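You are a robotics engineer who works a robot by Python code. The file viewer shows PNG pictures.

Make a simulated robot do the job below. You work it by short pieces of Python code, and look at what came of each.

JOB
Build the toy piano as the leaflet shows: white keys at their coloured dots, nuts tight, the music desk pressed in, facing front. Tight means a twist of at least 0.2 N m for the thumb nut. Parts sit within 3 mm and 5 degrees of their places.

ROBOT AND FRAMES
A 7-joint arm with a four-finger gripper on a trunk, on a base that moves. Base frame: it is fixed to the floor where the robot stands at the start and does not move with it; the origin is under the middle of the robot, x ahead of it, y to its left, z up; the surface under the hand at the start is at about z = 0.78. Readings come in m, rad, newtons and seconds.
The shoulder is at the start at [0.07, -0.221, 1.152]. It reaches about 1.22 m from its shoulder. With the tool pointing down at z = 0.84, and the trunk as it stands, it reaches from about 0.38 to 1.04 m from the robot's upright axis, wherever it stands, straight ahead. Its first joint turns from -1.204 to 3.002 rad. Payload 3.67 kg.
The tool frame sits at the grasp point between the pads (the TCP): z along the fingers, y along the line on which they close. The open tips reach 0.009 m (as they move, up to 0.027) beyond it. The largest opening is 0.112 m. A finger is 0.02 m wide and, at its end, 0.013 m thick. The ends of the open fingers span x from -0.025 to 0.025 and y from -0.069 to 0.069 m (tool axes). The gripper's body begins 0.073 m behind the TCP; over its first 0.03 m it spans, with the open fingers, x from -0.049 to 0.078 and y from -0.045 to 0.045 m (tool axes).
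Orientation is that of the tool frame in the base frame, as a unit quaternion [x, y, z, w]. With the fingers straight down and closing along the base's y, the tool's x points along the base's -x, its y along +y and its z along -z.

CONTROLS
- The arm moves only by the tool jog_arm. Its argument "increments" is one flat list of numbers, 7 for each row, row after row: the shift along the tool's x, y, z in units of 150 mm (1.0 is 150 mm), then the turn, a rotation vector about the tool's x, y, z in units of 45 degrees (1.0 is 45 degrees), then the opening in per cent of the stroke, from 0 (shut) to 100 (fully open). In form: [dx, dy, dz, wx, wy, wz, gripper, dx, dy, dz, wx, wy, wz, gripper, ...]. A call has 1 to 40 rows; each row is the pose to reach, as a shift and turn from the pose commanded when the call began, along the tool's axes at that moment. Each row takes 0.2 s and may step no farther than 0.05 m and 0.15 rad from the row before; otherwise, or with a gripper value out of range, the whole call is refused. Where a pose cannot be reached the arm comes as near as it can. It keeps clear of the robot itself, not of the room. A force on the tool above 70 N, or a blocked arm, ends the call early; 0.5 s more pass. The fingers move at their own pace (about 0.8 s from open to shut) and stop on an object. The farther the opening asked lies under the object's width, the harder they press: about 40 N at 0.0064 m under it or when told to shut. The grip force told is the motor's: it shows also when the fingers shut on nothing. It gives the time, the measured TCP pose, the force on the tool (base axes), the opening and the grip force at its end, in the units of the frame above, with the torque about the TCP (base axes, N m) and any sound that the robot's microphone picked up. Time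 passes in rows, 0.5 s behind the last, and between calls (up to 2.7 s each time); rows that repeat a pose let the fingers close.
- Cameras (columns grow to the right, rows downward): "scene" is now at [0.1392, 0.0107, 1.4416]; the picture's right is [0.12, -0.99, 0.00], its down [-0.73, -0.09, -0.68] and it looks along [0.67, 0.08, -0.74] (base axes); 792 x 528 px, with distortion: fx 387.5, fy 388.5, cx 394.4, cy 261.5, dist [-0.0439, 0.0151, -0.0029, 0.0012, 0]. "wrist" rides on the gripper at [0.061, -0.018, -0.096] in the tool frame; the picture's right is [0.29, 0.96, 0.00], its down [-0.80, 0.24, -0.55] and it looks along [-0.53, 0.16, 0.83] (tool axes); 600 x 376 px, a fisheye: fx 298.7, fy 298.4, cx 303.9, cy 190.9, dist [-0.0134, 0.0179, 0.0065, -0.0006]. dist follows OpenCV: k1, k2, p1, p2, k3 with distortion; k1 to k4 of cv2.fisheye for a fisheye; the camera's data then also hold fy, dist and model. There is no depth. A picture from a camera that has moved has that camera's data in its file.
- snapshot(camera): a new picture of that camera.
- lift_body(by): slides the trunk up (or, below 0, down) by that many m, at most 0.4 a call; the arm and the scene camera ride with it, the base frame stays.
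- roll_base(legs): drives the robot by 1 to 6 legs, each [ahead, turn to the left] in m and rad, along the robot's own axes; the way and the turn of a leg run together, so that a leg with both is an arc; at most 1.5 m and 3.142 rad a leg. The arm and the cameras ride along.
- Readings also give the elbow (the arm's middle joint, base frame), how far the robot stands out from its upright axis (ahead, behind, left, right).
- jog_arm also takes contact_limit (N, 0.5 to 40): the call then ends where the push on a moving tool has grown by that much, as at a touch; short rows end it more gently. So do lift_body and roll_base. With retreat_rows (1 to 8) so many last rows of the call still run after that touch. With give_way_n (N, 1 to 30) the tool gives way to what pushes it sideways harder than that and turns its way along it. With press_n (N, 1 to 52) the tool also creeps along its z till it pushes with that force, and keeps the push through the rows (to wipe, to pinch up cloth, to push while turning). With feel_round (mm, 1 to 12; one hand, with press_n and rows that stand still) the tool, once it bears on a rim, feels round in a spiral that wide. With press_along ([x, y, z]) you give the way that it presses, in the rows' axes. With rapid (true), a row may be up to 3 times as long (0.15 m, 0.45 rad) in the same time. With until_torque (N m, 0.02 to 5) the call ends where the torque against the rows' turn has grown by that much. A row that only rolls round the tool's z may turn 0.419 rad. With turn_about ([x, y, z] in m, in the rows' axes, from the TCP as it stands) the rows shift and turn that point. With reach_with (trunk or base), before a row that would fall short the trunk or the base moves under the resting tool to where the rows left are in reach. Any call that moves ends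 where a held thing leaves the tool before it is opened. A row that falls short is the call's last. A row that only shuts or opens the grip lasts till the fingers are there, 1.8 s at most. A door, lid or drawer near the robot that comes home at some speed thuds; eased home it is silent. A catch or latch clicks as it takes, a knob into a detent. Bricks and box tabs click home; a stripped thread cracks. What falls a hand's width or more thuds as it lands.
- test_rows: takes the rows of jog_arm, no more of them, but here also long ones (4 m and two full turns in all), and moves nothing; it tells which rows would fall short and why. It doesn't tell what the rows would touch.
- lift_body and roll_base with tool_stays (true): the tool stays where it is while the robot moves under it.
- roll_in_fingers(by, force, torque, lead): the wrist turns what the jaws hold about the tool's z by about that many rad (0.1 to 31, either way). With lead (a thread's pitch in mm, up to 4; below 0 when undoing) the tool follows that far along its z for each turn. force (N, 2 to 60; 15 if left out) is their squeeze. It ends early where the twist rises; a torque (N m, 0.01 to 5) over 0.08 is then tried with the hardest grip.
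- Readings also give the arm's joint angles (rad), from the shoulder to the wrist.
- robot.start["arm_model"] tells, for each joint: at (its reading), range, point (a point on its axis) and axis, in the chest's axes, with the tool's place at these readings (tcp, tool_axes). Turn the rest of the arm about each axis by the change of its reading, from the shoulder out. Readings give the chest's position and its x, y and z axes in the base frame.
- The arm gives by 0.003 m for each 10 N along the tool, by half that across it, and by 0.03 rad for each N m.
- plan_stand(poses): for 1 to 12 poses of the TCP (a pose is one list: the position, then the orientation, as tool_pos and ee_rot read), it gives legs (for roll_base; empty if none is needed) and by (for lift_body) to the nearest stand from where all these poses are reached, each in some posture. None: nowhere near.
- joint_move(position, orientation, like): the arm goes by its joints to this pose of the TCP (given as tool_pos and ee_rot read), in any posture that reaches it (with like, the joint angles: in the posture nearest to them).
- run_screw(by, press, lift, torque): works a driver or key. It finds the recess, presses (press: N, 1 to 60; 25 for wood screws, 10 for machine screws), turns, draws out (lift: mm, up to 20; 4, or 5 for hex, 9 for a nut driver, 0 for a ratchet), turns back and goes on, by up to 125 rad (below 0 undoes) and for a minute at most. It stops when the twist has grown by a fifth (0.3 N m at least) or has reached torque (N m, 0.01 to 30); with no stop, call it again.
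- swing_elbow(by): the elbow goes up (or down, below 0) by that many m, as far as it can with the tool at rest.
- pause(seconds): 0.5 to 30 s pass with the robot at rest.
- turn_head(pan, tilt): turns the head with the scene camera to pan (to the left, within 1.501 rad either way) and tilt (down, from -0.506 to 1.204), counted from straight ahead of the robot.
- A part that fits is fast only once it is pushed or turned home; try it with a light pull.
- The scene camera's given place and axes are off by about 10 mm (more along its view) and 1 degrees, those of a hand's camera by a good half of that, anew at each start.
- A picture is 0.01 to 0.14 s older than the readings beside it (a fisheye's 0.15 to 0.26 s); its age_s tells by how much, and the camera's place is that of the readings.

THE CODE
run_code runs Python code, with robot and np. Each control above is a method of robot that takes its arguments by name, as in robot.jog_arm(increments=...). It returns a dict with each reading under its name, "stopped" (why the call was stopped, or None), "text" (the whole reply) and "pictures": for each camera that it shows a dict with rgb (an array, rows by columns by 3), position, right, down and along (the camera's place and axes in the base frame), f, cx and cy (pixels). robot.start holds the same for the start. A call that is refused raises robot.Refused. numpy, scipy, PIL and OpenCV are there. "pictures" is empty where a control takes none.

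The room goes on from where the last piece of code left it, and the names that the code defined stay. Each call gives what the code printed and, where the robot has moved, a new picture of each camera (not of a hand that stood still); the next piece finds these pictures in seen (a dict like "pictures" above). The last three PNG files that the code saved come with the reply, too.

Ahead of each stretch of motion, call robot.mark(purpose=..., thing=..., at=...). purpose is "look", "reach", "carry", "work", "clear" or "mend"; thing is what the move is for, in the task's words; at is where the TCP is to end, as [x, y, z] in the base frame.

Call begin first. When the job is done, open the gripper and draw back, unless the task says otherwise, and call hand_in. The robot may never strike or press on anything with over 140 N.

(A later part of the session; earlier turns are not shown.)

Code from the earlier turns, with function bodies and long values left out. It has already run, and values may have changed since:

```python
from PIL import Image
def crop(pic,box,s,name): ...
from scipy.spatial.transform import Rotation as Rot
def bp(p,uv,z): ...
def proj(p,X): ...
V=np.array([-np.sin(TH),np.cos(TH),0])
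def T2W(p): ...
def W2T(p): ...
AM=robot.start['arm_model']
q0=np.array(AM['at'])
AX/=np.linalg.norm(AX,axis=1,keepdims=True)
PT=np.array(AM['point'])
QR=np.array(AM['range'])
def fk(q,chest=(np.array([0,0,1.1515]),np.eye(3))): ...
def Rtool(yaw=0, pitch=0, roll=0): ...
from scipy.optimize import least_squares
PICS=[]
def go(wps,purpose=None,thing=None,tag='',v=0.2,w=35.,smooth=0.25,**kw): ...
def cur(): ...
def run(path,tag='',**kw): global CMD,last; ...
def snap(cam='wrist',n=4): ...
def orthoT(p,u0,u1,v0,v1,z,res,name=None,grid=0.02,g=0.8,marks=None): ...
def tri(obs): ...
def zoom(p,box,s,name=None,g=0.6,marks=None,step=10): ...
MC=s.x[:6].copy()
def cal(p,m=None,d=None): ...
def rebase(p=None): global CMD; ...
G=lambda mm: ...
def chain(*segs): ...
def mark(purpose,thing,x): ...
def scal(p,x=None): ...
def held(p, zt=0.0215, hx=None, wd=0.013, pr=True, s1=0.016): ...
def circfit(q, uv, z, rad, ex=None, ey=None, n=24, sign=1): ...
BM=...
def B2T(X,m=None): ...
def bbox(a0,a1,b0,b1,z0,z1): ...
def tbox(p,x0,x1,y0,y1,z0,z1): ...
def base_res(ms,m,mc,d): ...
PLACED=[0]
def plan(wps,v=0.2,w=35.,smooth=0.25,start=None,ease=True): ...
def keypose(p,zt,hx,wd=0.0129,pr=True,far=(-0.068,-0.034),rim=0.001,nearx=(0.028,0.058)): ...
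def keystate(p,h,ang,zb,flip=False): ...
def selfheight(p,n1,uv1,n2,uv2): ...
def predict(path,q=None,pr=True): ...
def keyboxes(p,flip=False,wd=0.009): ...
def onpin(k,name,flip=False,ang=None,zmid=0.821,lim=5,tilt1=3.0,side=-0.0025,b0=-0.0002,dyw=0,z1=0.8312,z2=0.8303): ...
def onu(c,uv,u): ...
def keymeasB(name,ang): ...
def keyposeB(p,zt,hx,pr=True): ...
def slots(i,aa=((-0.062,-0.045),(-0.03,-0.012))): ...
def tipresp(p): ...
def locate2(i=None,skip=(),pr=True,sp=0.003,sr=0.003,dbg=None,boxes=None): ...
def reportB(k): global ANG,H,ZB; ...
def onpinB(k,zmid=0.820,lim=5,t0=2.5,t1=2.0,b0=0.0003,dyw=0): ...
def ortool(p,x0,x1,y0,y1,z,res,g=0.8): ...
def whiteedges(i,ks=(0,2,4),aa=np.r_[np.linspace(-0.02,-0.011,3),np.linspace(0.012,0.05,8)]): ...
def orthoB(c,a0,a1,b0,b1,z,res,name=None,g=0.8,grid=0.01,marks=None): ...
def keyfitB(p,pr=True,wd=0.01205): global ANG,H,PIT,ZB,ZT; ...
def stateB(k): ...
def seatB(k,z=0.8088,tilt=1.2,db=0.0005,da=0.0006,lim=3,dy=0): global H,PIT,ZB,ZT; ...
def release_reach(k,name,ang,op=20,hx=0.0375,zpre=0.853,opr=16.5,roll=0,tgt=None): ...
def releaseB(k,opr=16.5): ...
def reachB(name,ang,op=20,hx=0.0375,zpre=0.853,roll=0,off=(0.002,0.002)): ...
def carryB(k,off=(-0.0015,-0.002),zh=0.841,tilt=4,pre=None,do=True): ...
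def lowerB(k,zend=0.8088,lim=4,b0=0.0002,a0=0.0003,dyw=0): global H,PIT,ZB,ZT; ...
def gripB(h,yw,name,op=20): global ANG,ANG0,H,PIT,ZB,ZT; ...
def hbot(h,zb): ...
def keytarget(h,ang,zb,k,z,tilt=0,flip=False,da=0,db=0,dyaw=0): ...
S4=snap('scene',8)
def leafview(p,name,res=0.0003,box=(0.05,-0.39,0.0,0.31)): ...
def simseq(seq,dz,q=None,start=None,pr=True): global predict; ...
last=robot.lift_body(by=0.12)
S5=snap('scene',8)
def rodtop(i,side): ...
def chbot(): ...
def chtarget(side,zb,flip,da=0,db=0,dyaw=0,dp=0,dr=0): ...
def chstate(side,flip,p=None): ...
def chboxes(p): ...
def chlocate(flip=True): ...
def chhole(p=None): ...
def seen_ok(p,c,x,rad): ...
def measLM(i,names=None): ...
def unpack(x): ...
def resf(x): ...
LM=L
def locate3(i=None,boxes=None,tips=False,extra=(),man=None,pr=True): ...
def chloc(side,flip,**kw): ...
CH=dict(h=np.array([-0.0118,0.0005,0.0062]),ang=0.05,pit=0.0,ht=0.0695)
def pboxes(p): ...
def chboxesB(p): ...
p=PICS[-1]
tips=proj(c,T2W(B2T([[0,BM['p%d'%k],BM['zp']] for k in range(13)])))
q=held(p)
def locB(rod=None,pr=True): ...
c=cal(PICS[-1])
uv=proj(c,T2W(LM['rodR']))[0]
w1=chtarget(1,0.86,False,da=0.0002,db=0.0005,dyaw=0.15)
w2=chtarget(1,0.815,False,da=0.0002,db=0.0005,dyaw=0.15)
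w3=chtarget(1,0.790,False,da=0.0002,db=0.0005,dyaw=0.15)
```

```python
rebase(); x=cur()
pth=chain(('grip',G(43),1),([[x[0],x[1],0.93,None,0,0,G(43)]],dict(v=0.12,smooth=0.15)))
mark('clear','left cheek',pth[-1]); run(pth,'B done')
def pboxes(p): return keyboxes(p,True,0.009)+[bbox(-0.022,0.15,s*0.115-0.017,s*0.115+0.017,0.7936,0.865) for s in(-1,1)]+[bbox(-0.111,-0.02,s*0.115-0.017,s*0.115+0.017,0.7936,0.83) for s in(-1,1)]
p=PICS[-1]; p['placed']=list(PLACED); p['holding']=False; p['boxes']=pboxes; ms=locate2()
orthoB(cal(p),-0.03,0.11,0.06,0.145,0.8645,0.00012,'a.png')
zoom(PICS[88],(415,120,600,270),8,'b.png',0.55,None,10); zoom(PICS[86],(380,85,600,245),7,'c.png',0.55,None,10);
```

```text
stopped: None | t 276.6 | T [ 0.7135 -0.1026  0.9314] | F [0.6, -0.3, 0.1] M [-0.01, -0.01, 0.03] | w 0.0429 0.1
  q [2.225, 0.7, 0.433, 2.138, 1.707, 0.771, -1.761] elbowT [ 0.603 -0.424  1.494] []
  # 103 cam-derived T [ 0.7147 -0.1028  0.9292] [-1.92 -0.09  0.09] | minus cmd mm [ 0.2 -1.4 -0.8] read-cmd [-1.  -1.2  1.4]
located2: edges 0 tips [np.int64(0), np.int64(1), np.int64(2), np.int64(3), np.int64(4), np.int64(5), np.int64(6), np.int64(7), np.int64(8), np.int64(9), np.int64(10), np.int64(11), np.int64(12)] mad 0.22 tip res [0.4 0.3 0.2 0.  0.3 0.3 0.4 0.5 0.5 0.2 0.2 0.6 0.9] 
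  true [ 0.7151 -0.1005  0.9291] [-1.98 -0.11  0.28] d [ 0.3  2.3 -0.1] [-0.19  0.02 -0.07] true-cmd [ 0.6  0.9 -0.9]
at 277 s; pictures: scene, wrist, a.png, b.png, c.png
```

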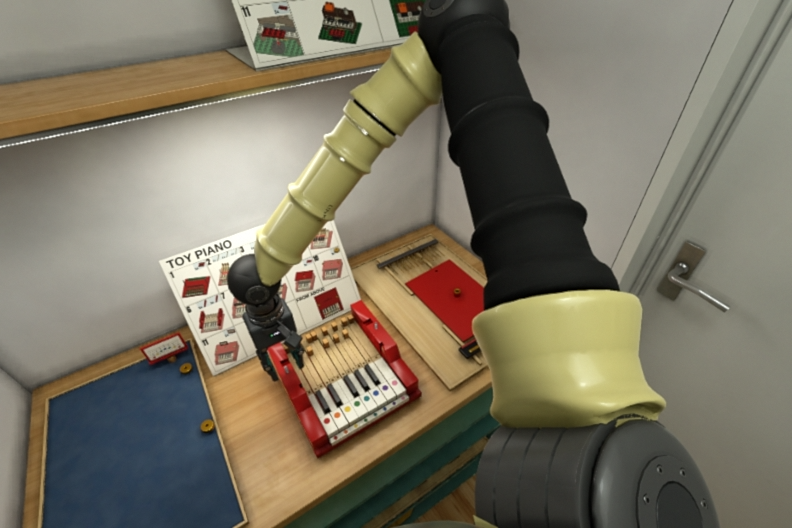

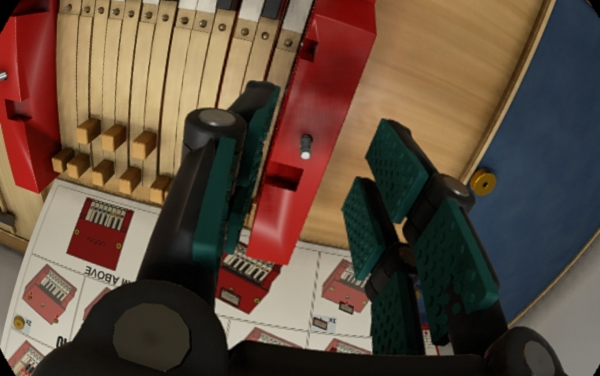

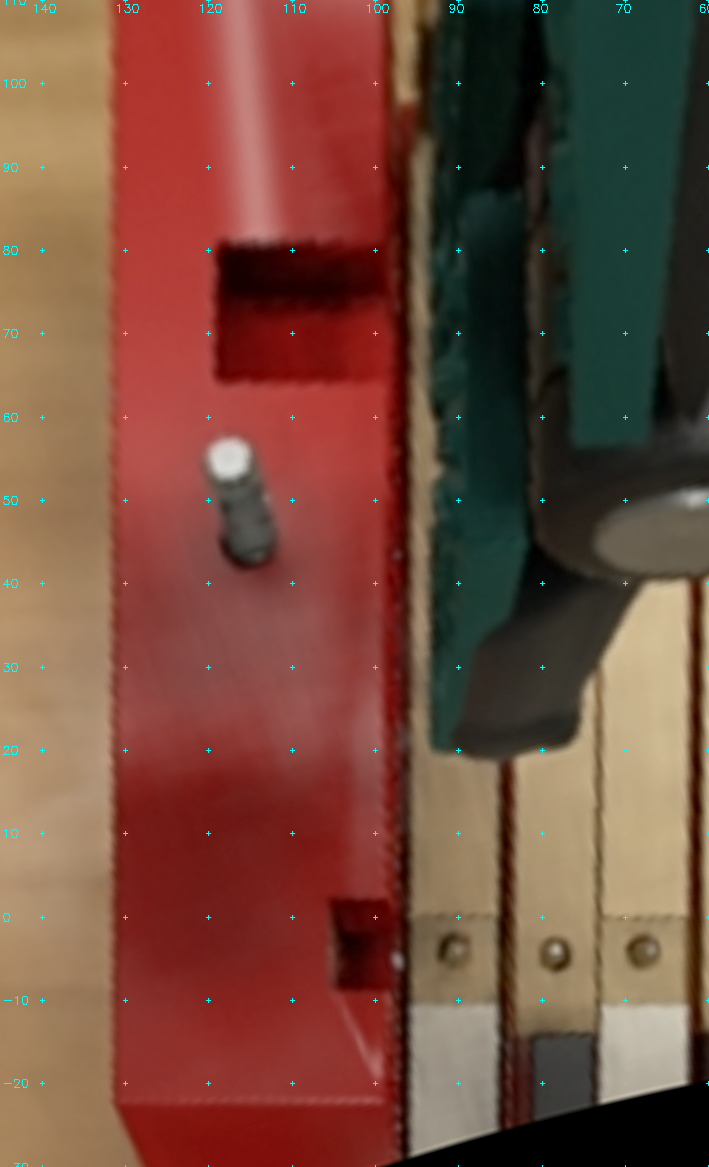

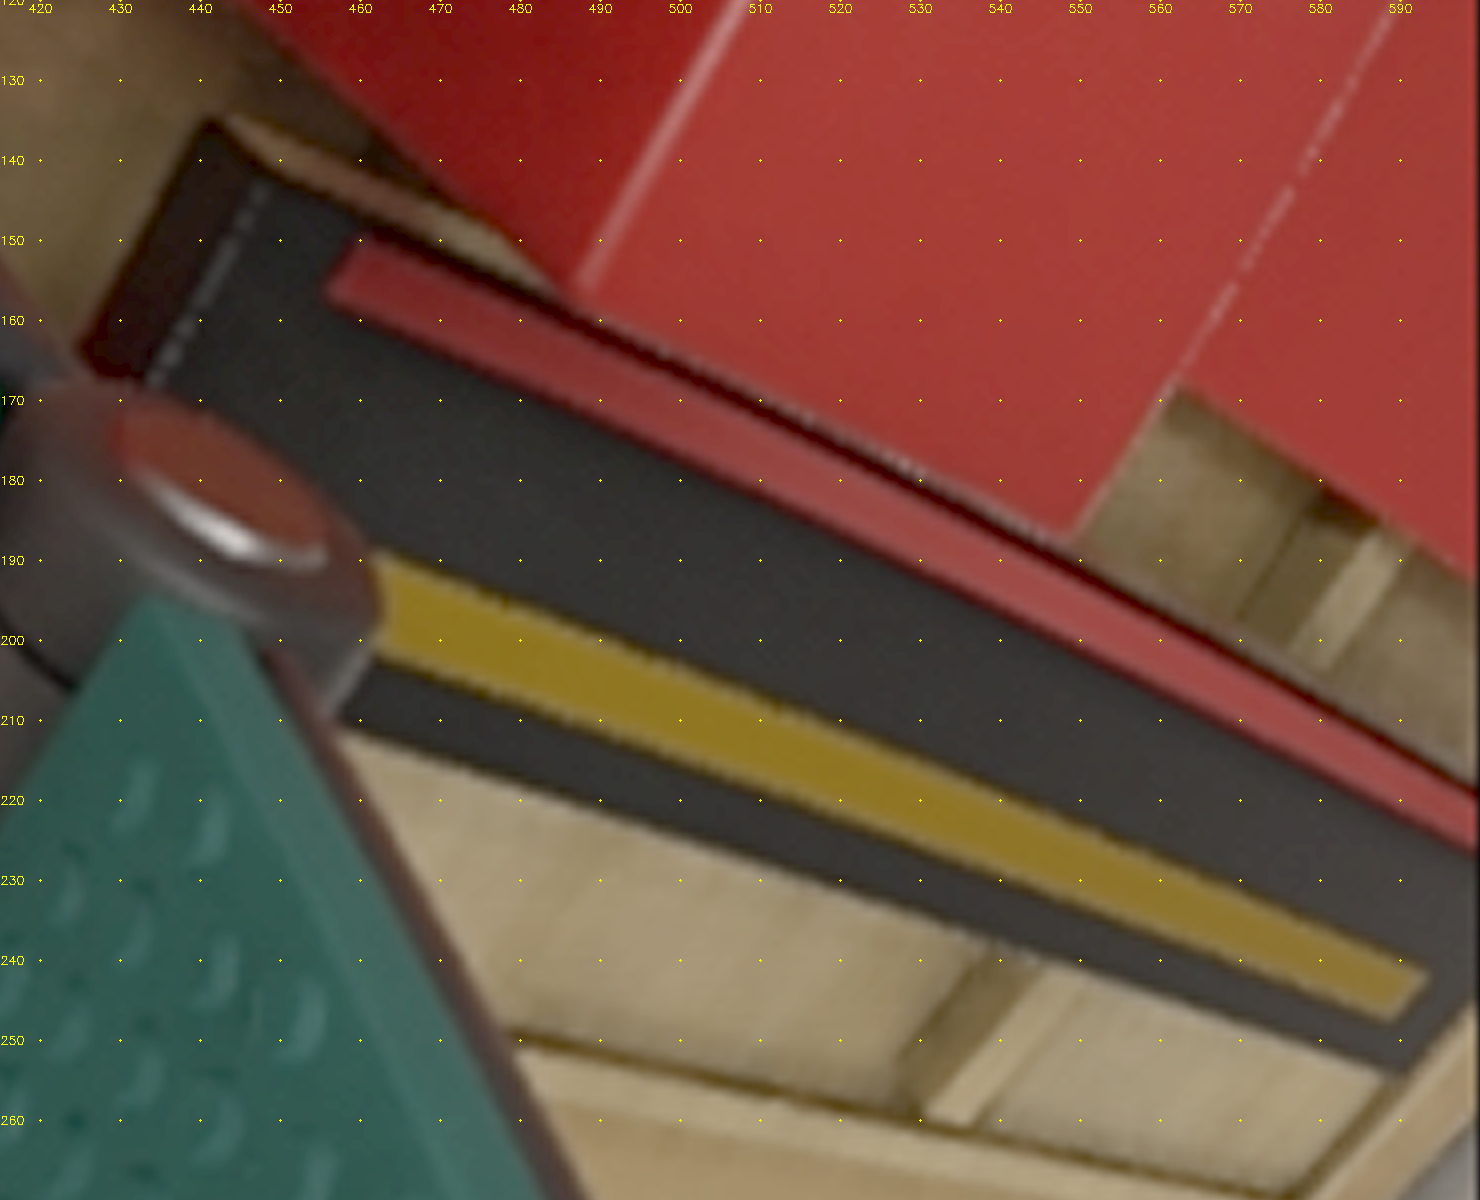

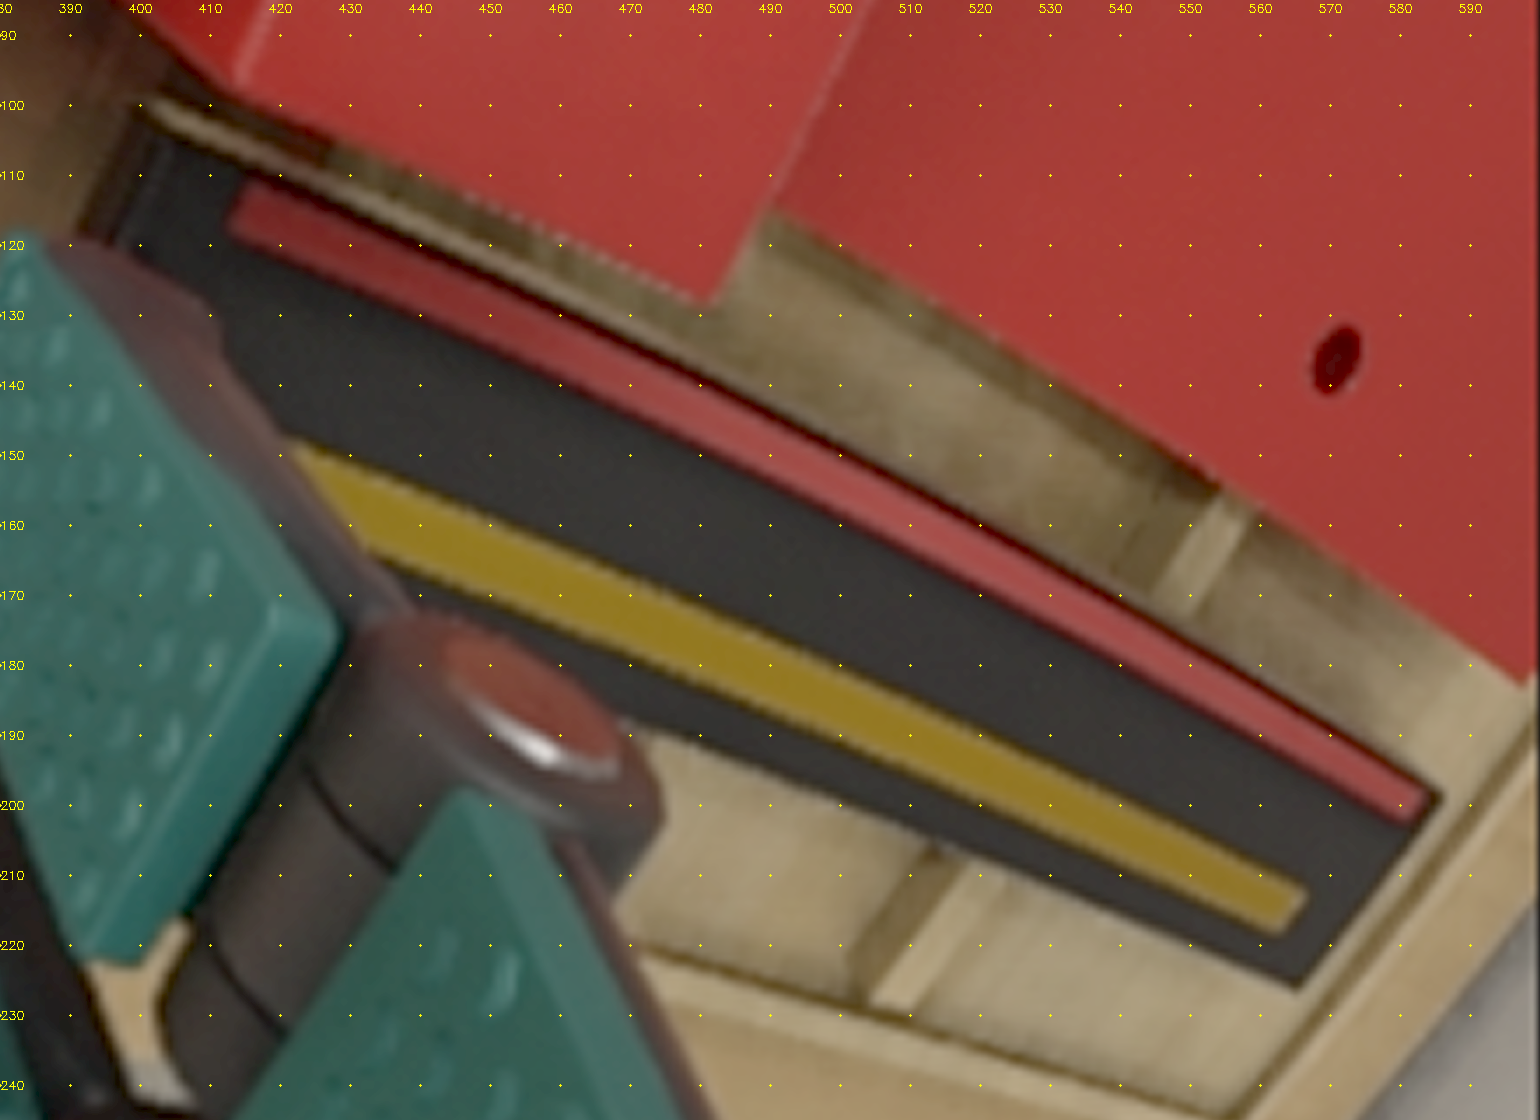

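```python
for i in(86,87,88): PICS[i]['d']=np.zeros(6)
c86,c88=cal(PICS[86]),cal(PICS[88]); s5=scal(S5); s4=scal(S4)
for nm,a,b in(('BL top',(404,104.5),(448.3,141.8)),('BL bot',(399.3,99.7),(441.3,135)),('NR top',(565.3,226.3),(589.3,254.3)),('gold R',(566.8,212.5),(593.3,241.3)),('red L',(412.7,117.7),(455.6,156.4))):
    X,r=tri([(c86,a),(c88,b)]); print(nm,W2T(X),r,[W2T(bp(c,[q],0.803)[0]).round(4) for c,q in((c86,a),(c88,b))])
print('BR',W2T(bp(c86,[(585.7,198.6)],0.803)[0]))
orthoT(c86,0.52,0.63,-0.72,-0.46,0.803,0.00018,'a.png',0.01,0.6)
leafview(cal(PICS[1]),'b.png',0.00012,(-0.045,-0.22,0.0,0.19))
ims=[leafview(cal(PICS[i]),'c.png',0.00016,(-0.04,-0.22,0.0,0.19)) for i in(100,103)]; Image.fromarray(np.hstack(ims)).save('c.png')
```

```text
BL top [ 0.5869 -0.4854  0.8031] [array([-0.9,  1.3]), array([ 1.1, -1.5])] [array([ 0.5878, -0.4856,  0.803 ]), array([ 0.5861, -0.4853,  0.803 ])]
BL bot [ 0.5872 -0.4846  0.7963] [array([-1. ,  1.4]), array([ 1.2, -1.6])] [array([ 0.5893, -0.4821,  0.803 ]), array([ 0.5878, -0.4802,  0.803 ])]
NR top [ 0.5472 -0.6919  0.801 ] [array([-0.8,  0.9]), array([ 0.8, -0.9])] [array([ 0.5493, -0.6884,  0.803 ]), array([ 0.5473, -0.6869,  0.803 ])]
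gold R [ 0.5613 -0.6747  0.803 ] [array([-0.6,  0.7]), array([ 0.7, -0.8])] [array([ 0.5622, -0.6747,  0.803 ]), array([ 0.5605, -0.6745,  0.803 ])]
red L [ 0.5816 -0.4932  0.8028] [array([-1.1,  1.4]), array([ 1.2, -1.6])] [array([ 0.5826, -0.4934,  0.803 ]), array([ 0.5807, -0.4929,  0.803 ])]
BR [ 0.5811 -0.6883  0.803 ]
at 277 s; pictures: a.png, b.png
```

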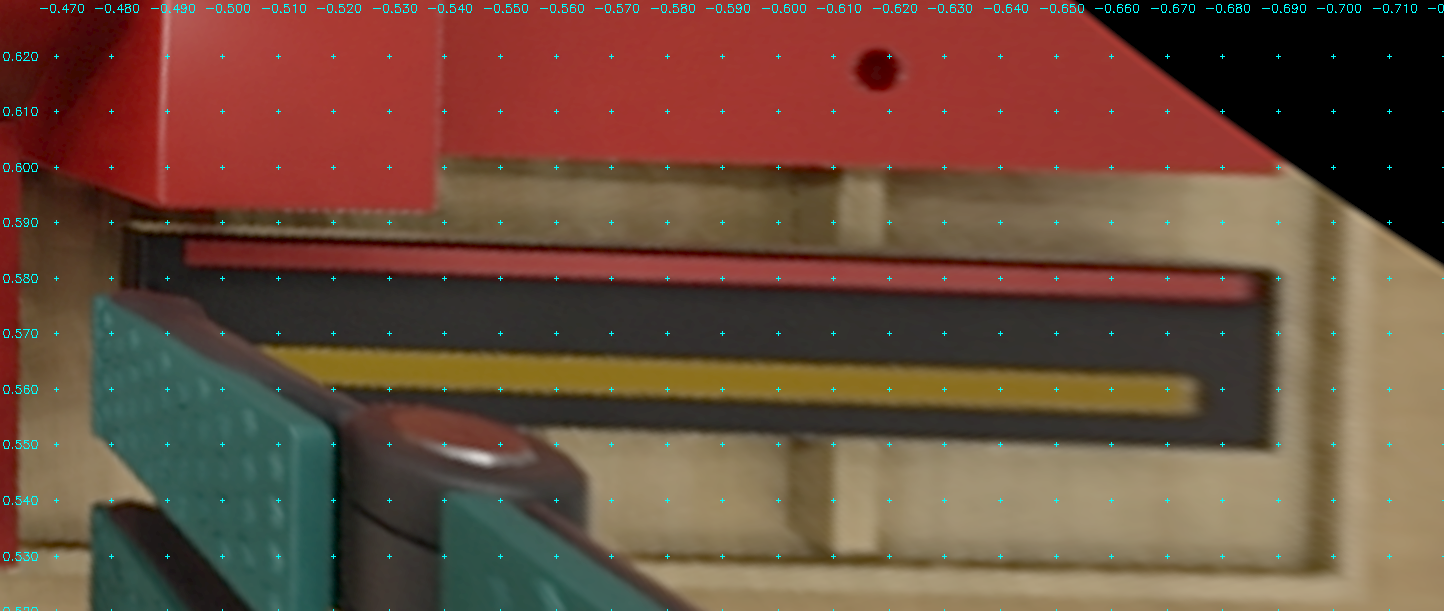

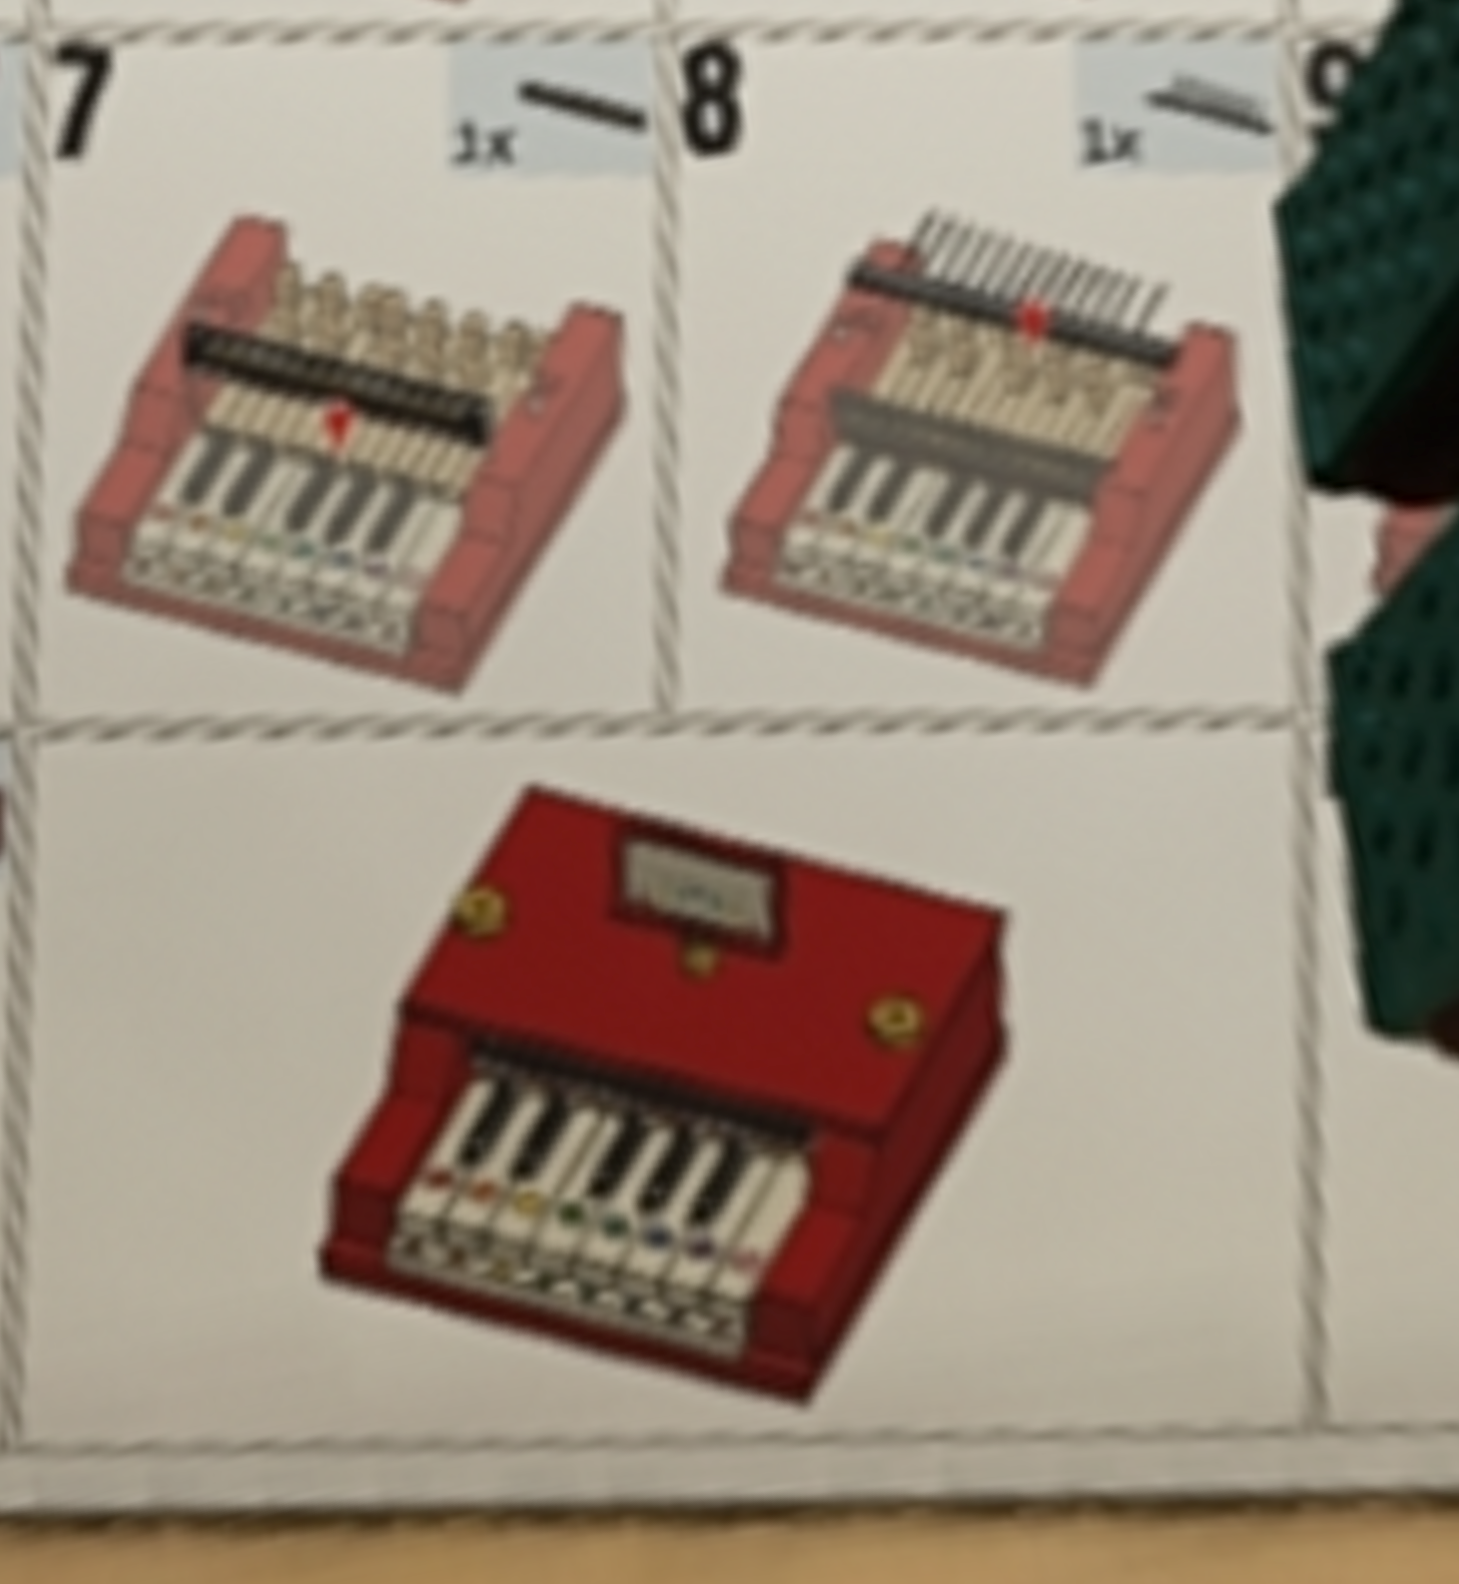

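```python
def track(pth,q=None,D=(0,0,0),off=None):
    q=np.array(last['joint angles'] if q is None else q,float); ch0=np.array(last['chest position']); Rc=np.array(last['chest axes']).T
    off=fk(np.array(last['joint angles']),(ch0,Rc))[0]-T2W(cur()[:3]); ch=(ch0+T2W(D),Rc); El=[];Q=[];Wr=[]
    for x in pth:
        for it in range(6):
            p,R,pts,ax=fk(q,ch); J=np.vstack([np.cross(ax,p-pts).T,ax.T]); e=np.r_[T2W(x[:3])+off-p,Rot.from_matrix(Rtool(*x[3:6])@R.T).as_rotvec()]
            q=q+0.6*J.T@np.linalg.solve(J@J.T+1e-5*np.eye(6),e)
        pts=fk(q,ch)[2]; El.append(W2T(pts[3])); Wr.append(W2T(pts[5])); Q.append(q.copy())
    return np.array(El),np.array(Q),np.array(Wr)
rebase(); x=cur()
pA=plan([[0.70,-0.2,0.945,-20,0,0,40],[0.57,-0.588,0.89,-92,0,0,40],[0.568,-0.588,0.822,-92,0,0,40]],v=0.2,w=38); El,Q,Wr=track(pA); print(np.c_[El,Q][::3].round(2)); qg=Q[-1]
for nm,wp in(('neg',[[0.568,-0.585,0.90,-92,0,0,30],[0.60,-0.45,0.98,-182,0,20,30],[0.63,-0.25,0.98,-272,0,60,30],[0.648,-0.215,0.92,-272,0,86,30],[0.648,-0.215,0.88,-272,0,86,30]]),
             ('pos',[[0.568,-0.585,0.90,-92,0,0,30],[0.60,-0.45,0.98,-2,0,45,30],[0.63,-0.25,0.98,88,0,80,30],[0.648,-0.215,0.92,88,0,86,30],[0.648,-0.215,0.88,88,0,86,30]])):
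    pB=plan(wp,start=pA[-1],v=0.2,w=38); El,Q,Wr=track(pB,qg); print(nm,len(pB)); print(np.c_[El,Wr,Q][::3].round(2)); print(np.c_[El,Wr,Q][-1].round(2))
```

```text
[[ 0.6  -0.44  1.49  2.24  0.72  0.41  2.15  1.7   0.77 -1.74]
 [ 0.52 -0.53  1.49  2.43  0.91  0.21  2.21  1.66  0.81 -1.56]
 [ 0.44 -0.61  1.47  2.7   1.08 -0.12  2.25  1.58  0.83 -1.37]
 [ 0.37 -0.63  1.5   2.98  1.06 -0.55  2.22  1.61  0.71 -1.26]
 [ 0.34 -0.63  1.52  3.1   1.01 -0.85  2.14  1.74  0.56 -1.22]
 [ 0.35 -0.65  1.48  3.05  1.09 -0.94  2.04  1.71  0.47 -1.12]]
neg 34
[[ 0.35 -0.65  1.48  0.57 -0.59  1.06  3.05  1.09 -0.94  2.04  1.71  0.47 -1.12]
 [ 0.33 -0.62  1.54  0.58 -0.58  1.13  3.12  0.97 -0.92  2.11  1.89  0.56 -1.08]
 [ 0.34 -0.61  1.55  0.6  -0.56  1.15  3.08  0.95 -0.83  2.11  2.06  0.64 -0.78]
 [ 0.34 -0.61  1.56  0.61 -0.55  1.16  3.08  0.93 -0.8   2.11  2.26  0.67 -0.52]
 [ 0.33 -0.6   1.57  0.61 -0.54  1.18  3.11  0.91 -0.8   2.14  2.45  0.62 -0.28]
 [ 0.31 -0.61  1.57  0.59 -0.52  1.18  3.17  0.91 -0.84  2.2   2.63  0.5  -0.07]
 [ 0.29 -0.63  1.55  0.55 -0.49  1.17  3.26  0.95 -0.91  2.3   2.79  0.25  0.08]
 [ 0.27 -0.65  1.51  0.5  -0.44  1.14  3.36  1.03 -0.98  2.45  2.92 -0.15  0.2 ]
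 [ 0.3  -0.69  1.42  0.46 -0.35  1.12  3.39  1.22 -0.98  2.6   3.   -0.71  0.27]
 [ 0.35 -0.69  1.24  0.43 -0.25  1.08  3.37  1.59 -0.94  2.65  2.93 -1.35  0.22]
 [ 0.35 -0.66  1.1   0.42 -0.21  0.95  3.27  1.85 -1.05  2.47  2.31 -1.47  0.26]
 [ 0.35 -0.65  1.07  0.42 -0.21  0.9   3.25  1.91 -1.08  2.37  2.2  -1.46  0.3 ]]
[ 0.35 -0.65  1.07  0.42 -0.21  0.9   3.25  1.91 -1.08  2.37  2.2  -1.46  0.3 ]
pos 33
[[ 0.35 -0.65  1.48  0.57 -0.59  1.06  3.05  1.09 -0.94  2.04  1.71  0.47 -1.12]
 [ 0.32 -0.63  1.53  0.59 -0.57  1.13  3.14  1.   -0.91  2.09  1.86  0.64 -1.37]
 [ 0.35 -0.62  1.52  0.63 -0.52  1.14  3.04  1.01 -0.71  2.11  1.8   0.89 -1.56]
 [ 0.4  -0.6   1.53  0.65 -0.44  1.15  2.88  0.98 -0.49  2.17  1.67  1.07 -1.67]
 [ 0.45 -0.56  1.54  0.64 -0.36  1.14  2.71  0.89 -0.31  2.26  1.5   1.19 -1.72]
 [ 0.5  -0.49  1.56  0.6  -0.29  1.13  2.57  0.77 -0.2   2.38  1.27  1.27 -1.7 ]
 [ 0.56 -0.43  1.55  0.54 -0.24  1.11  2.4   0.64 -0.1   2.49  0.98  1.38 -1.61]
 [ 0.62 -0.36  1.52  0.48 -0.21  1.08  2.24  0.52 -0.07  2.59  0.67  1.58 -1.52]
 [ 0.66 -0.28  1.47  0.43 -0.22  1.05  2.08  0.39 -0.12  2.63  0.34  1.82 -1.46]
 [ 0.69 -0.21  1.41  0.41 -0.24  1.02  1.93  0.25 -0.22  2.61  0.02  2.07 -1.44]
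 [ 0.71 -0.19  1.3   0.42 -0.21  0.91  1.69  0.22 -0.08  2.4   0.07  2.21 -1.48]]
[ 0.71 -0.19  1.28  0.42 -0.21  0.9   1.67  0.22 -0.07  2.37  0.07  2.21 -1.48]
at 277 s; pictures: none, as the robot has not moved
```

```python
import time
ch0=np.array(last['chest position']); Rc=np.array(last['chest axes']).T; qn=np.array(last['joint angles']); OFF=fk(qn,(ch0,Rc))[0]-T2W(cur()[:3])
def rodr(a,t):
    K=np.array([[0,-a[2],a[1]],[a[2],0,-a[0]],[-a[1],a[0],0]]); return np.eye(3)+np.sin(t)*K+(1-np.cos(t))*K@K
TCP0=np.array(AM['tcp']); TA0=np.array(AM['tool_axes']).T
def fk2(q,ch):
    R=np.eye(3); t=np.zeros(3); pts=np.zeros((7,3)); axs=np.zeros((7,3))
    for i in range(7):
        pts[i]=R@PT[i]+t; axs[i]=R@AX[i]; Ri=rodr(AX[i],q[i]-q0[i]); t=t+R@(PT[i]-Ri@PT[i]); R=R@Ri
    c,C=ch; return C@(R@TCP0+t)+c,C@R@TA0,pts@C.T+c,axs@C.T
def trackPR(P,Rs,q,dzs,nit=3):
    El=[];Q=[]
    for x,Rt,dz in zip(P,Rs,dzs):
        ch=(ch0+[0,0,dz],Rc)
        for it in range(nit):
            p,R,pts,ax=fk2(q,ch); J=np.vstack([np.cross(ax,p-pts).T,ax.T]); E=Rt@R.T; e=np.r_[T2W(x)+OFF-p,0.5*np.array([E[2,1]-E[1,2],E[0,2]-E[2,0],E[1,0]-E[0,1]])]
            q=q+0.8*J.T@np.linalg.solve(J@J.T+1e-5*np.eye(6),e)
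        El.append(W2T(pts[3])); Q.append(q.copy())
    return np.array(El),np.array(Q)
def trk(pth,q,dz): return trackPR(pth[:,:3],[Rtool(*x[3:6]) for x in pth],q,[dz]*len(pth))
x=cur()
for dz in(0.04,0.07,0.11):
  for ride in(True,False):
    if ride: qs=qn; s=x+np.r_[0,0,dz,0,0,0,0]
    else: qs=trackPR([x[:3]]*8,[Rtool(*x[3:6])]*8,qn,np.linspace(0,dz,8))[1][-1]; s=x
    for yg in(-92,88,-272):
        pA=plan([[0.70,-0.2,max(0.945,s[2]),-2+0.2*(yg+2),0,0,40],[0.57,-0.588,0.89,yg,0,0,40],[0.568,-0.588,0.822,yg,0,0,40]],v=0.2,w=38,start=s); El,Q=trk(pA,qs,dz)
        print(dz,ride,yg,'elbow',El[-1].round(2),'minv %.2f'%El[:,1].min(),Q[-1].round(2),np.minimum(Q-QR[:,0],QR[:,1]-Q).min(0).round(2),'maxstep %.2f'%np.abs(np.diff(Q,axis=0)).max())
```

```text
0.04 True -92 elbow [ 0.37 -0.66  1.48] minv -0.66 [ 2.95  1.17 -0.88  1.99  1.6   0.44 -1.03] [-0.06  1.12  1.65  0.28  1.14  1.21  1.27] maxstep 0.15
0.04 True 88 elbow [ 0.36 -0.67  1.47] minv -0.67 [ 3.    1.19 -0.91  1.99  1.58  0.47 -4.17] [-0.1   1.12  1.63  0.28  1.16  1.14 -1.24] maxstep 0.22
0.04 True -272 elbow [ 0.41 -0.63  1.5 ] minv -0.63 [ 2.75  1.1  -0.78  1.99  1.69  0.32  2.09] [0.05 1.11 1.7  0.28 1.03 1.24 0.92] maxstep 0.12
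0.04 False -92 elbow [ 0.37 -0.66  1.48] minv -0.66 [ 2.93  1.17 -0.87  1.99  1.6   0.43 -1.03] [-0.05  1.1   1.66  0.29  1.14  1.24  1.31] maxstep 0.15
0.04 False 88 elbow [ 0.37 -0.66  1.48] minv -0.66 [ 2.95  1.18 -0.88  1.99  1.59  0.44 -4.17] [-0.06  1.1   1.65  0.29  1.14  1.22 -1.25] maxstep 0.23
0.04 False -272 elbow [ 0.39 -0.65  1.49] minv -0.65 [ 2.84  1.14 -0.83  1.99  1.64  0.38  2.1 ] [-0.01  1.08  1.68  0.29  1.08  1.27  0.9 ] maxstep 0.12
0.07 True -92 elbow [ 0.37 -0.67  1.48] minv -0.67 [ 2.88  1.23 -0.83  1.96  1.53  0.44 -0.99] [0.01 1.12 1.69 0.29 1.16 1.22 1.27] maxstep 0.14
0.07 True 88 elbow [ 0.37 -0.67  1.48] minv -0.67 [ 2.9   1.23 -0.84  1.96  1.53  0.44 -4.13] [ 0.    1.12  1.69  0.29  1.17  1.16 -1.19] maxstep 0.21
0.07 True -272 elbow [ 0.39 -0.65  1.49] minv -0.65 [ 2.78  1.19 -0.78  1.96  1.57  0.38  2.16] [0.07 1.11 1.72 0.29 1.14 1.24 0.85] maxstep 0.12
0.07 False -92 elbow [ 0.38 -0.66  1.48] minv -0.66 [ 2.84  1.21 -0.81  1.96  1.55  0.41 -0.99] [0.04 1.08 1.71 0.32 1.19 1.28 1.35] maxstep 0.15
0.07 False 88 elbow [ 0.39 -0.65  1.49] minv -0.65 [ 2.78  1.19 -0.78  1.96  1.57  0.38 -4.13] [ 0.1   1.08  1.73  0.32  1.16  1.3  -1.21] maxstep 0.23
0.07 False -272 elbow [ 0.37 -0.67  1.48] minv -0.67 [ 2.91  1.23 -0.85  1.96  1.53  0.45  2.15] [-0.02  1.06  1.68  0.32  1.19  1.22  0.85] maxstep 0.12
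0.11 True -92 elbow [ 0.38 -0.67  1.48] minv -0.67 [ 2.8   1.3  -0.77  1.9   1.46  0.44 -0.94] [0.1  1.12 1.75 0.29 1.16 1.23 1.27] maxstep 0.13
0.11 True 88 elbow [ 0.39 -0.67  1.48] minv -0.67 [ 2.75  1.29 -0.73  1.9   1.47  0.42 -4.08] [ 0.14  1.12  1.78  0.29  1.17  1.19 -1.13] maxstep 0.21
0.11 True -272 elbow [ 0.38 -0.67  1.48] minv -0.67 [ 2.8   1.3  -0.77  1.9   1.46  0.44  2.2 ] [0.09 1.11 1.74 0.3  1.16 1.24 0.81] maxstep 0.12
0.11 False -92 elbow [ 0.39 -0.67  1.48] minv -0.67 [ 2.73  1.28 -0.72  1.9   1.47  0.41 -0.94] [0.16 1.05 1.79 0.35 1.27 1.32 1.4 ] maxstep 0.15
0.11 False 88 elbow [ 0.44 -0.63  1.51] minv -0.63 [ 2.48  1.17 -0.59  1.9   1.54  0.26 -4.05] [ 0.35  1.05  1.87  0.35  1.16  1.37 -1.15] maxstep 0.26
0.11 False -272 elbow [ 0.36 -0.68  1.47] minv -0.68 [ 2.91  1.33 -0.84  1.9   1.44  0.48  2.19] [0.01 1.04 1.7  0.35 1.3  1.12 0.82] maxstep 0.12
at 277 s; pictures: none, as the robot has not moved
```

```python
def swing(q,dz,n,step=0.03):
    ch=(ch0+[0,0,dz],Rc); p0,R0,pts,_=fk2(q,ch); out=[q]
    for i in range(abs(n)):
        p,R,pts,ax=fk2(q,ch); J=np.vstack([np.cross(ax,p-pts).T,ax.T]); nv=np.linalg.svd(J)[2][-1]
        dE=np.cross(ax[:3],pts[3]-pts[:3]).T@nv[:3]; nv=nv/np.linalg.norm(dE)*np.sign(dE@V)*np.sign(n); q=q+nv*step
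        for it in range(3):
            p,R,pts,ax=fk2(q,ch); J=np.vstack([np.cross(ax,p-pts).T,ax.T]); E=R0@R.T; e=np.r_[p0-p,0.5*np.array([E[2,1]-E[1,2],E[0,2]-E[2,0],E[1,0]-E[0,1]])]; q=q+J.T@np.linalg.solve(J@J.T+1e-6*np.eye(6),e)
    return q
def summ(El,Q): return 'el %s minv %.2f q %s mar %s step %.2f'%(El[-1].round(2),El[:,1].min(),Q[-1].round(2),np.minimum(Q-QR[:,0],QR[:,1]-Q).min(0).round(2),np.abs(np.diff(Q,axis=0)).max())
def geo(x0,x1,sgn,mid,n=30):
    R0,R1=Rtool(*x0[3:6]),Rtool(*x1[3:6]); rv=Rot.from_matrix(R0.T@R1).as_rotvec(); a=np.linalg.norm(rv)
    if sgn<0: rv=rv*(a-2*np.pi)/a
    t=np.linspace(0,1,n+1)[1:,None]; P=(1-t)**2*np.array(x0[:3])+2*t*(1-t)*np.array(mid)+t**2*np.array(x1[:3]); return P,[R0@Rot.from_rotvec(rv*s).as_matrix() for s in t[:,0]],R0@rv
for dz in(0.0,0.11):
  qs=trackPR([x[:3]]*8,[Rtool(*x[3:6])]*8,qn,np.linspace(0,dz,8))[1][-1]
  for n in(0,4,8):
    q1=swing(qs,dz,n)
    for yg,yf,rf in((-92,88,84),(-272,-92,-84)):
        pA=plan([[0.70,-0.2,0.945,-2+0.2*(yg+2),0,0,40],[0.57,-0.588,0.89,yg,0,0,40],[0.568,-0.588,0.822,yg,0,0,40],[0.568,-0.585,0.93,yg,0,0,40]],v=0.2,w=38,start=x); El,Q=trk(pA,q1,dz); print(dz,n,yg,summ(El,Q))
        for sg in(1,-1):
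            P,Rs,ax=geo(pA[-1],[0.648,-0.215,0.93,yf,0,rf],sg,[0.66,-0.4,1.02]); E2,Q2=trackPR(np.vstack([P,[[0.648,-0.215,z] for z in(0.91,0.89,0.87)]]),Rs+[Rs[-1]]*3,Q[-1],[dz]*33); print('     ',sg,summ(E2,Q2))
```

```text
0.0 0 -92 el [ 0.3  -0.62  1.55] minv -0.65 q [ 3.21  0.94 -0.98  2.12  1.9   0.56 -1.28] mar [-0.24  1.12  1.58  0.27  0.96  1.17  1.27] step 0.16
      1 el [ 0.67 -0.01  1.25] minv -0.61 q [ 1.6  -0.14 -0.26  2.37  0.43  2.07 -1.03] mar [-0.16  0.24  1.66 -0.02  1.08 -0.07  1.81] step 0.13
      -1 el [-0.05 -0.25  0.81] minv -0.72 q [ 5.74 -0.04 -2.94  2.37  2.91 -0.37 -1.27] mar [-2.8   0.36 -0.37  0.03 -0.52  1.37  1.64] step 0.20
0.0 0 -272 el [ 0.35 -0.58  1.58] minv -0.60 q [ 3.02  0.86 -0.93  2.12  2.09  0.42  1.73] mar [-0.06  1.11  1.64  0.27  0.77  1.24  1.14] step 0.11
      1 el [-0.05 -0.22  0.81] minv -0.72 q [ 5.75 -0.09 -2.91  2.37  3.03 -0.37  1.71] mar [-2.81  0.31 -0.34  0.03 -0.67  1.43  1.16] step 0.22
      -1 el [0.2  0.21 0.95] minv -0.55 q [ 0.32 -0.92 -1.81  2.37  4.11 -1.09 -0.  ] mar [ 0.06 -0.58  0.73 -0.02 -1.25  0.88  0.8 ] step 0.36
0.0 4 -92 el [ 0.36 -0.57  1.59] minv -0.58 q [ 2.98  0.84 -0.92  2.12  2.15  0.39 -1.46] mar [-0.01  0.89  1.64  0.27  0.71  1.49  1.16] step 0.11
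      1 el [0.21 0.21 0.95] minv -0.54 q [ 0.35 -0.93 -1.78  2.37  4.11 -1.1  -3.16] mar [ 0.11 -0.58  0.76 -0.02 -1.25  0.86 -0.15] step 0.19
      -1 el [-0.05 -0.21  0.81] minv -0.72 q [ 5.75 -0.11 -2.9   2.37  3.07 -0.36 -1.48] mar [-2.82  0.29 -0.34  0.03 -0.72  1.44  1.43] step 0.23
0.0 4 -272 el [ 0.49 -0.46  1.61] minv -0.51 q [ 2.61  0.62 -0.9   2.12  3.51  0.25  0.46] mar [ 0.36  0.82  1.67  0.27 -0.65  1.49  1.17] step 0.10
      1 el [ 0.35 -0.65  1.07] minv -0.70 q [ 3.29  1.91 -1.13  2.37  5.38  1.46  0.31] mar [-0.35  0.66  1.44  0.03 -2.6   0.53  2.12] step 0.13
      -1 el [0.45 0.22 1.11] minv -0.43 q [ 1.2  -0.76 -0.83  2.37  4.   -1.59 -0.4 ] mar [ 0.39 -0.4   1.7  -0.02 -1.14  0.41  2.55] step 0.07
0.0 8 -92 el [ 0.42 -0.52  1.61] minv -0.54 q [ 2.8   0.74 -0.9   2.12  2.61  0.27 -1.85] mar [0.17 0.66 1.67 0.27 0.25 1.7  0.86] step 0.09
      1 el [0.28 0.24 1.  ] minv -0.48 q [ 0.63 -0.94 -1.47  2.37  4.1  -1.25 -3.27] mar [ 0.26 -0.58  1.07 -0.02 -1.23  0.73 -0.26] step 0.11
      -1 el [-0.04 -0.15  0.81] minv -0.72 q [ 5.79 -0.23 -2.83  2.37  3.38 -0.38 -1.85] mar [-2.87  0.15 -0.27  0.03 -1.2   1.46  0.95] step 0.33
0.0 8 -272 el [ 0.55 -0.39  1.59] minv -0.47 q [ 2.43  0.51 -0.93  2.12  4.1   0.37 -0.05] mar [ 0.49  0.65  1.64  0.27 -1.27  1.63  0.87] step 0.08
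      1 el [ 0.23 -0.64  1.  ] minv -0.70 q [ 2.78  2.1  -0.53  2.37  5.32  1.21  0.12] mar [ 0.17  0.46  1.62  0.03 -2.57  0.74  2.32] step 0.16
      -1 el [0.58 0.14 1.19] minv -0.38 q [ 1.46 -0.49 -0.49  2.37  3.84 -1.86 -0.66] mar [ 0.45 -0.12  1.67 -0.02 -1.24  0.15  2.34] step 0.11
0.11 0 -92 el [ 0.39 -0.63  1.6 ] minv -0.66 q [ 2.88  1.06 -0.86  2.03  1.74  0.37 -1.11] mar [0.08 1.06 1.71 0.36 1.12 1.32 1.4 ] step 0.15
      1 el [ 0.66 -0.02  1.26] minv -0.61 q [ 1.41 -0.12 -0.24  2.15  0.47  2.05 -1.06] mar [ 0.19  0.27  1.79  0.14  1.32 -0.06  1.94] step 0.19
      -1 el [-0.05 -0.16  0.92] minv -0.72 q [ 5.76 -0.2  -2.85  2.15  3.61 -0.14 -2.06] mar [-2.81  0.14 -0.28  0.23 -1.05  1.53  0.9 ] step 0.23
0.11 0 -272 el [ 0.36 -0.65  1.58] minv -0.68 q [ 3.    1.11 -0.91  2.03  1.67  0.45  2.05] mar [-0.03  1.04  1.66  0.35  1.19  1.12  0.83] step 0.12
      1 el [-0.05 -0.17  0.92] minv -0.72 q [ 5.76 -0.2  -2.85  2.15  3.55 -0.14  1.14] mar [-2.81  0.16 -0.29  0.23 -0.98  1.51  1.01] step 0.22
      -1 el [ 0.69 -0.08  1.28] minv -0.64 q [ 1.44  0.01 -0.15  2.15  0.32  2.1   1.93] mar [ 0.03  0.41  1.73  0.14  1.36 -0.11  0.58] step 0.15
0.11 4 -92 el [ 0.43 -0.6   1.61] minv -0.60 q [ 2.73  0.99 -0.8   2.03  1.89  0.26 -1.2 ] mar [0.24 0.82 1.76 0.36 0.98 1.63 1.38] step 0.15
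      1 el [0.17 0.18 1.02] minv -0.54 q [ 0.17 -0.85 -1.88  2.15  4.31 -0.97 -3.3 ] mar [ 0.44 -0.54  0.67  0.14 -1.45  1.01 -0.3 ] step 0.45
      -1 el [-0.05 -0.16  0.92] minv -0.72 q [ 5.77 -0.22 -2.84  2.15  3.69 -0.15 -2.15] mar [-2.82  0.12 -0.27  0.23 -1.17  1.55  0.78] step 0.23
0.11 4 -272 el [ 0.51 -0.53  1.63] minv -0.56 q [ 2.48  0.84 -0.76  2.03  3.06  0.1   0.88] mar [ 0.48  0.74  1.81  0.35 -0.2   1.63  1.39] step 0.12
      1 el [ 0.41 -0.62  1.15] minv -0.71 q [ 3.58  2.   -1.57  2.15  5.32  1.55  0.51] mar [-0.7   0.57  0.96  0.23 -2.5   0.46  1.9 ] step 0.17
      -1 el [0.35 0.21 1.11] minv -0.50 q [ 0.79 -0.82 -1.14  2.15  4.19 -1.37 -0.38] mar [ 0.55 -0.47  1.4   0.14 -1.33  0.63  2.12] step 0.09
0.11 8 -92 el [ 0.48 -0.56  1.62] minv -0.56 q [ 2.57  0.89 -0.76  2.03  2.34  0.13 -1.58] mar [0.4  0.6  1.8  0.36 0.52 1.86 1.12] step 0.12
      1 el [0.2  0.19 1.03] minv -0.51 q [ 0.27 -0.87 -1.76  2.15  4.3  -1.04 -3.34] mar [ 0.53 -0.54  0.79  0.14 -1.43  0.95 -0.34] step 0.13
      -1 el [ 0.57 -0.53  1.23] minv -0.72 q [ 4.32  2.19 -2.48  2.15  5.57  1.87 -2.34] mar [-2.07  0.38 -0.4   0.23 -2.7   0.14  0.13] step 0.46
0.11 8 -272 el [ 0.54 -0.5   1.62] minv -0.55 q [ 2.4   0.77 -0.76  2.03  3.93  0.13  0.06] mar [ 0.57  0.59  1.81  0.35 -1.07  1.85  1.12] step 0.07
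      1 el [ 0.23 -0.62  1.07] minv -0.70 q [ 2.86  2.17 -0.69  2.15  5.17  1.19  0.29] mar [ 0.11  0.39  1.79  0.23 -2.39  0.78  2.41] step 0.09
      -1 el [0.56 0.13 1.21] minv -0.49 q [ 1.27 -0.48 -0.53  2.15  3.92 -1.8  -0.71] mar [ 0.57 -0.11  1.84  0.14 -1.08  0.19  2.3 ] step 0.10
at 277 s; pictures: none, as the robot has not moved
```

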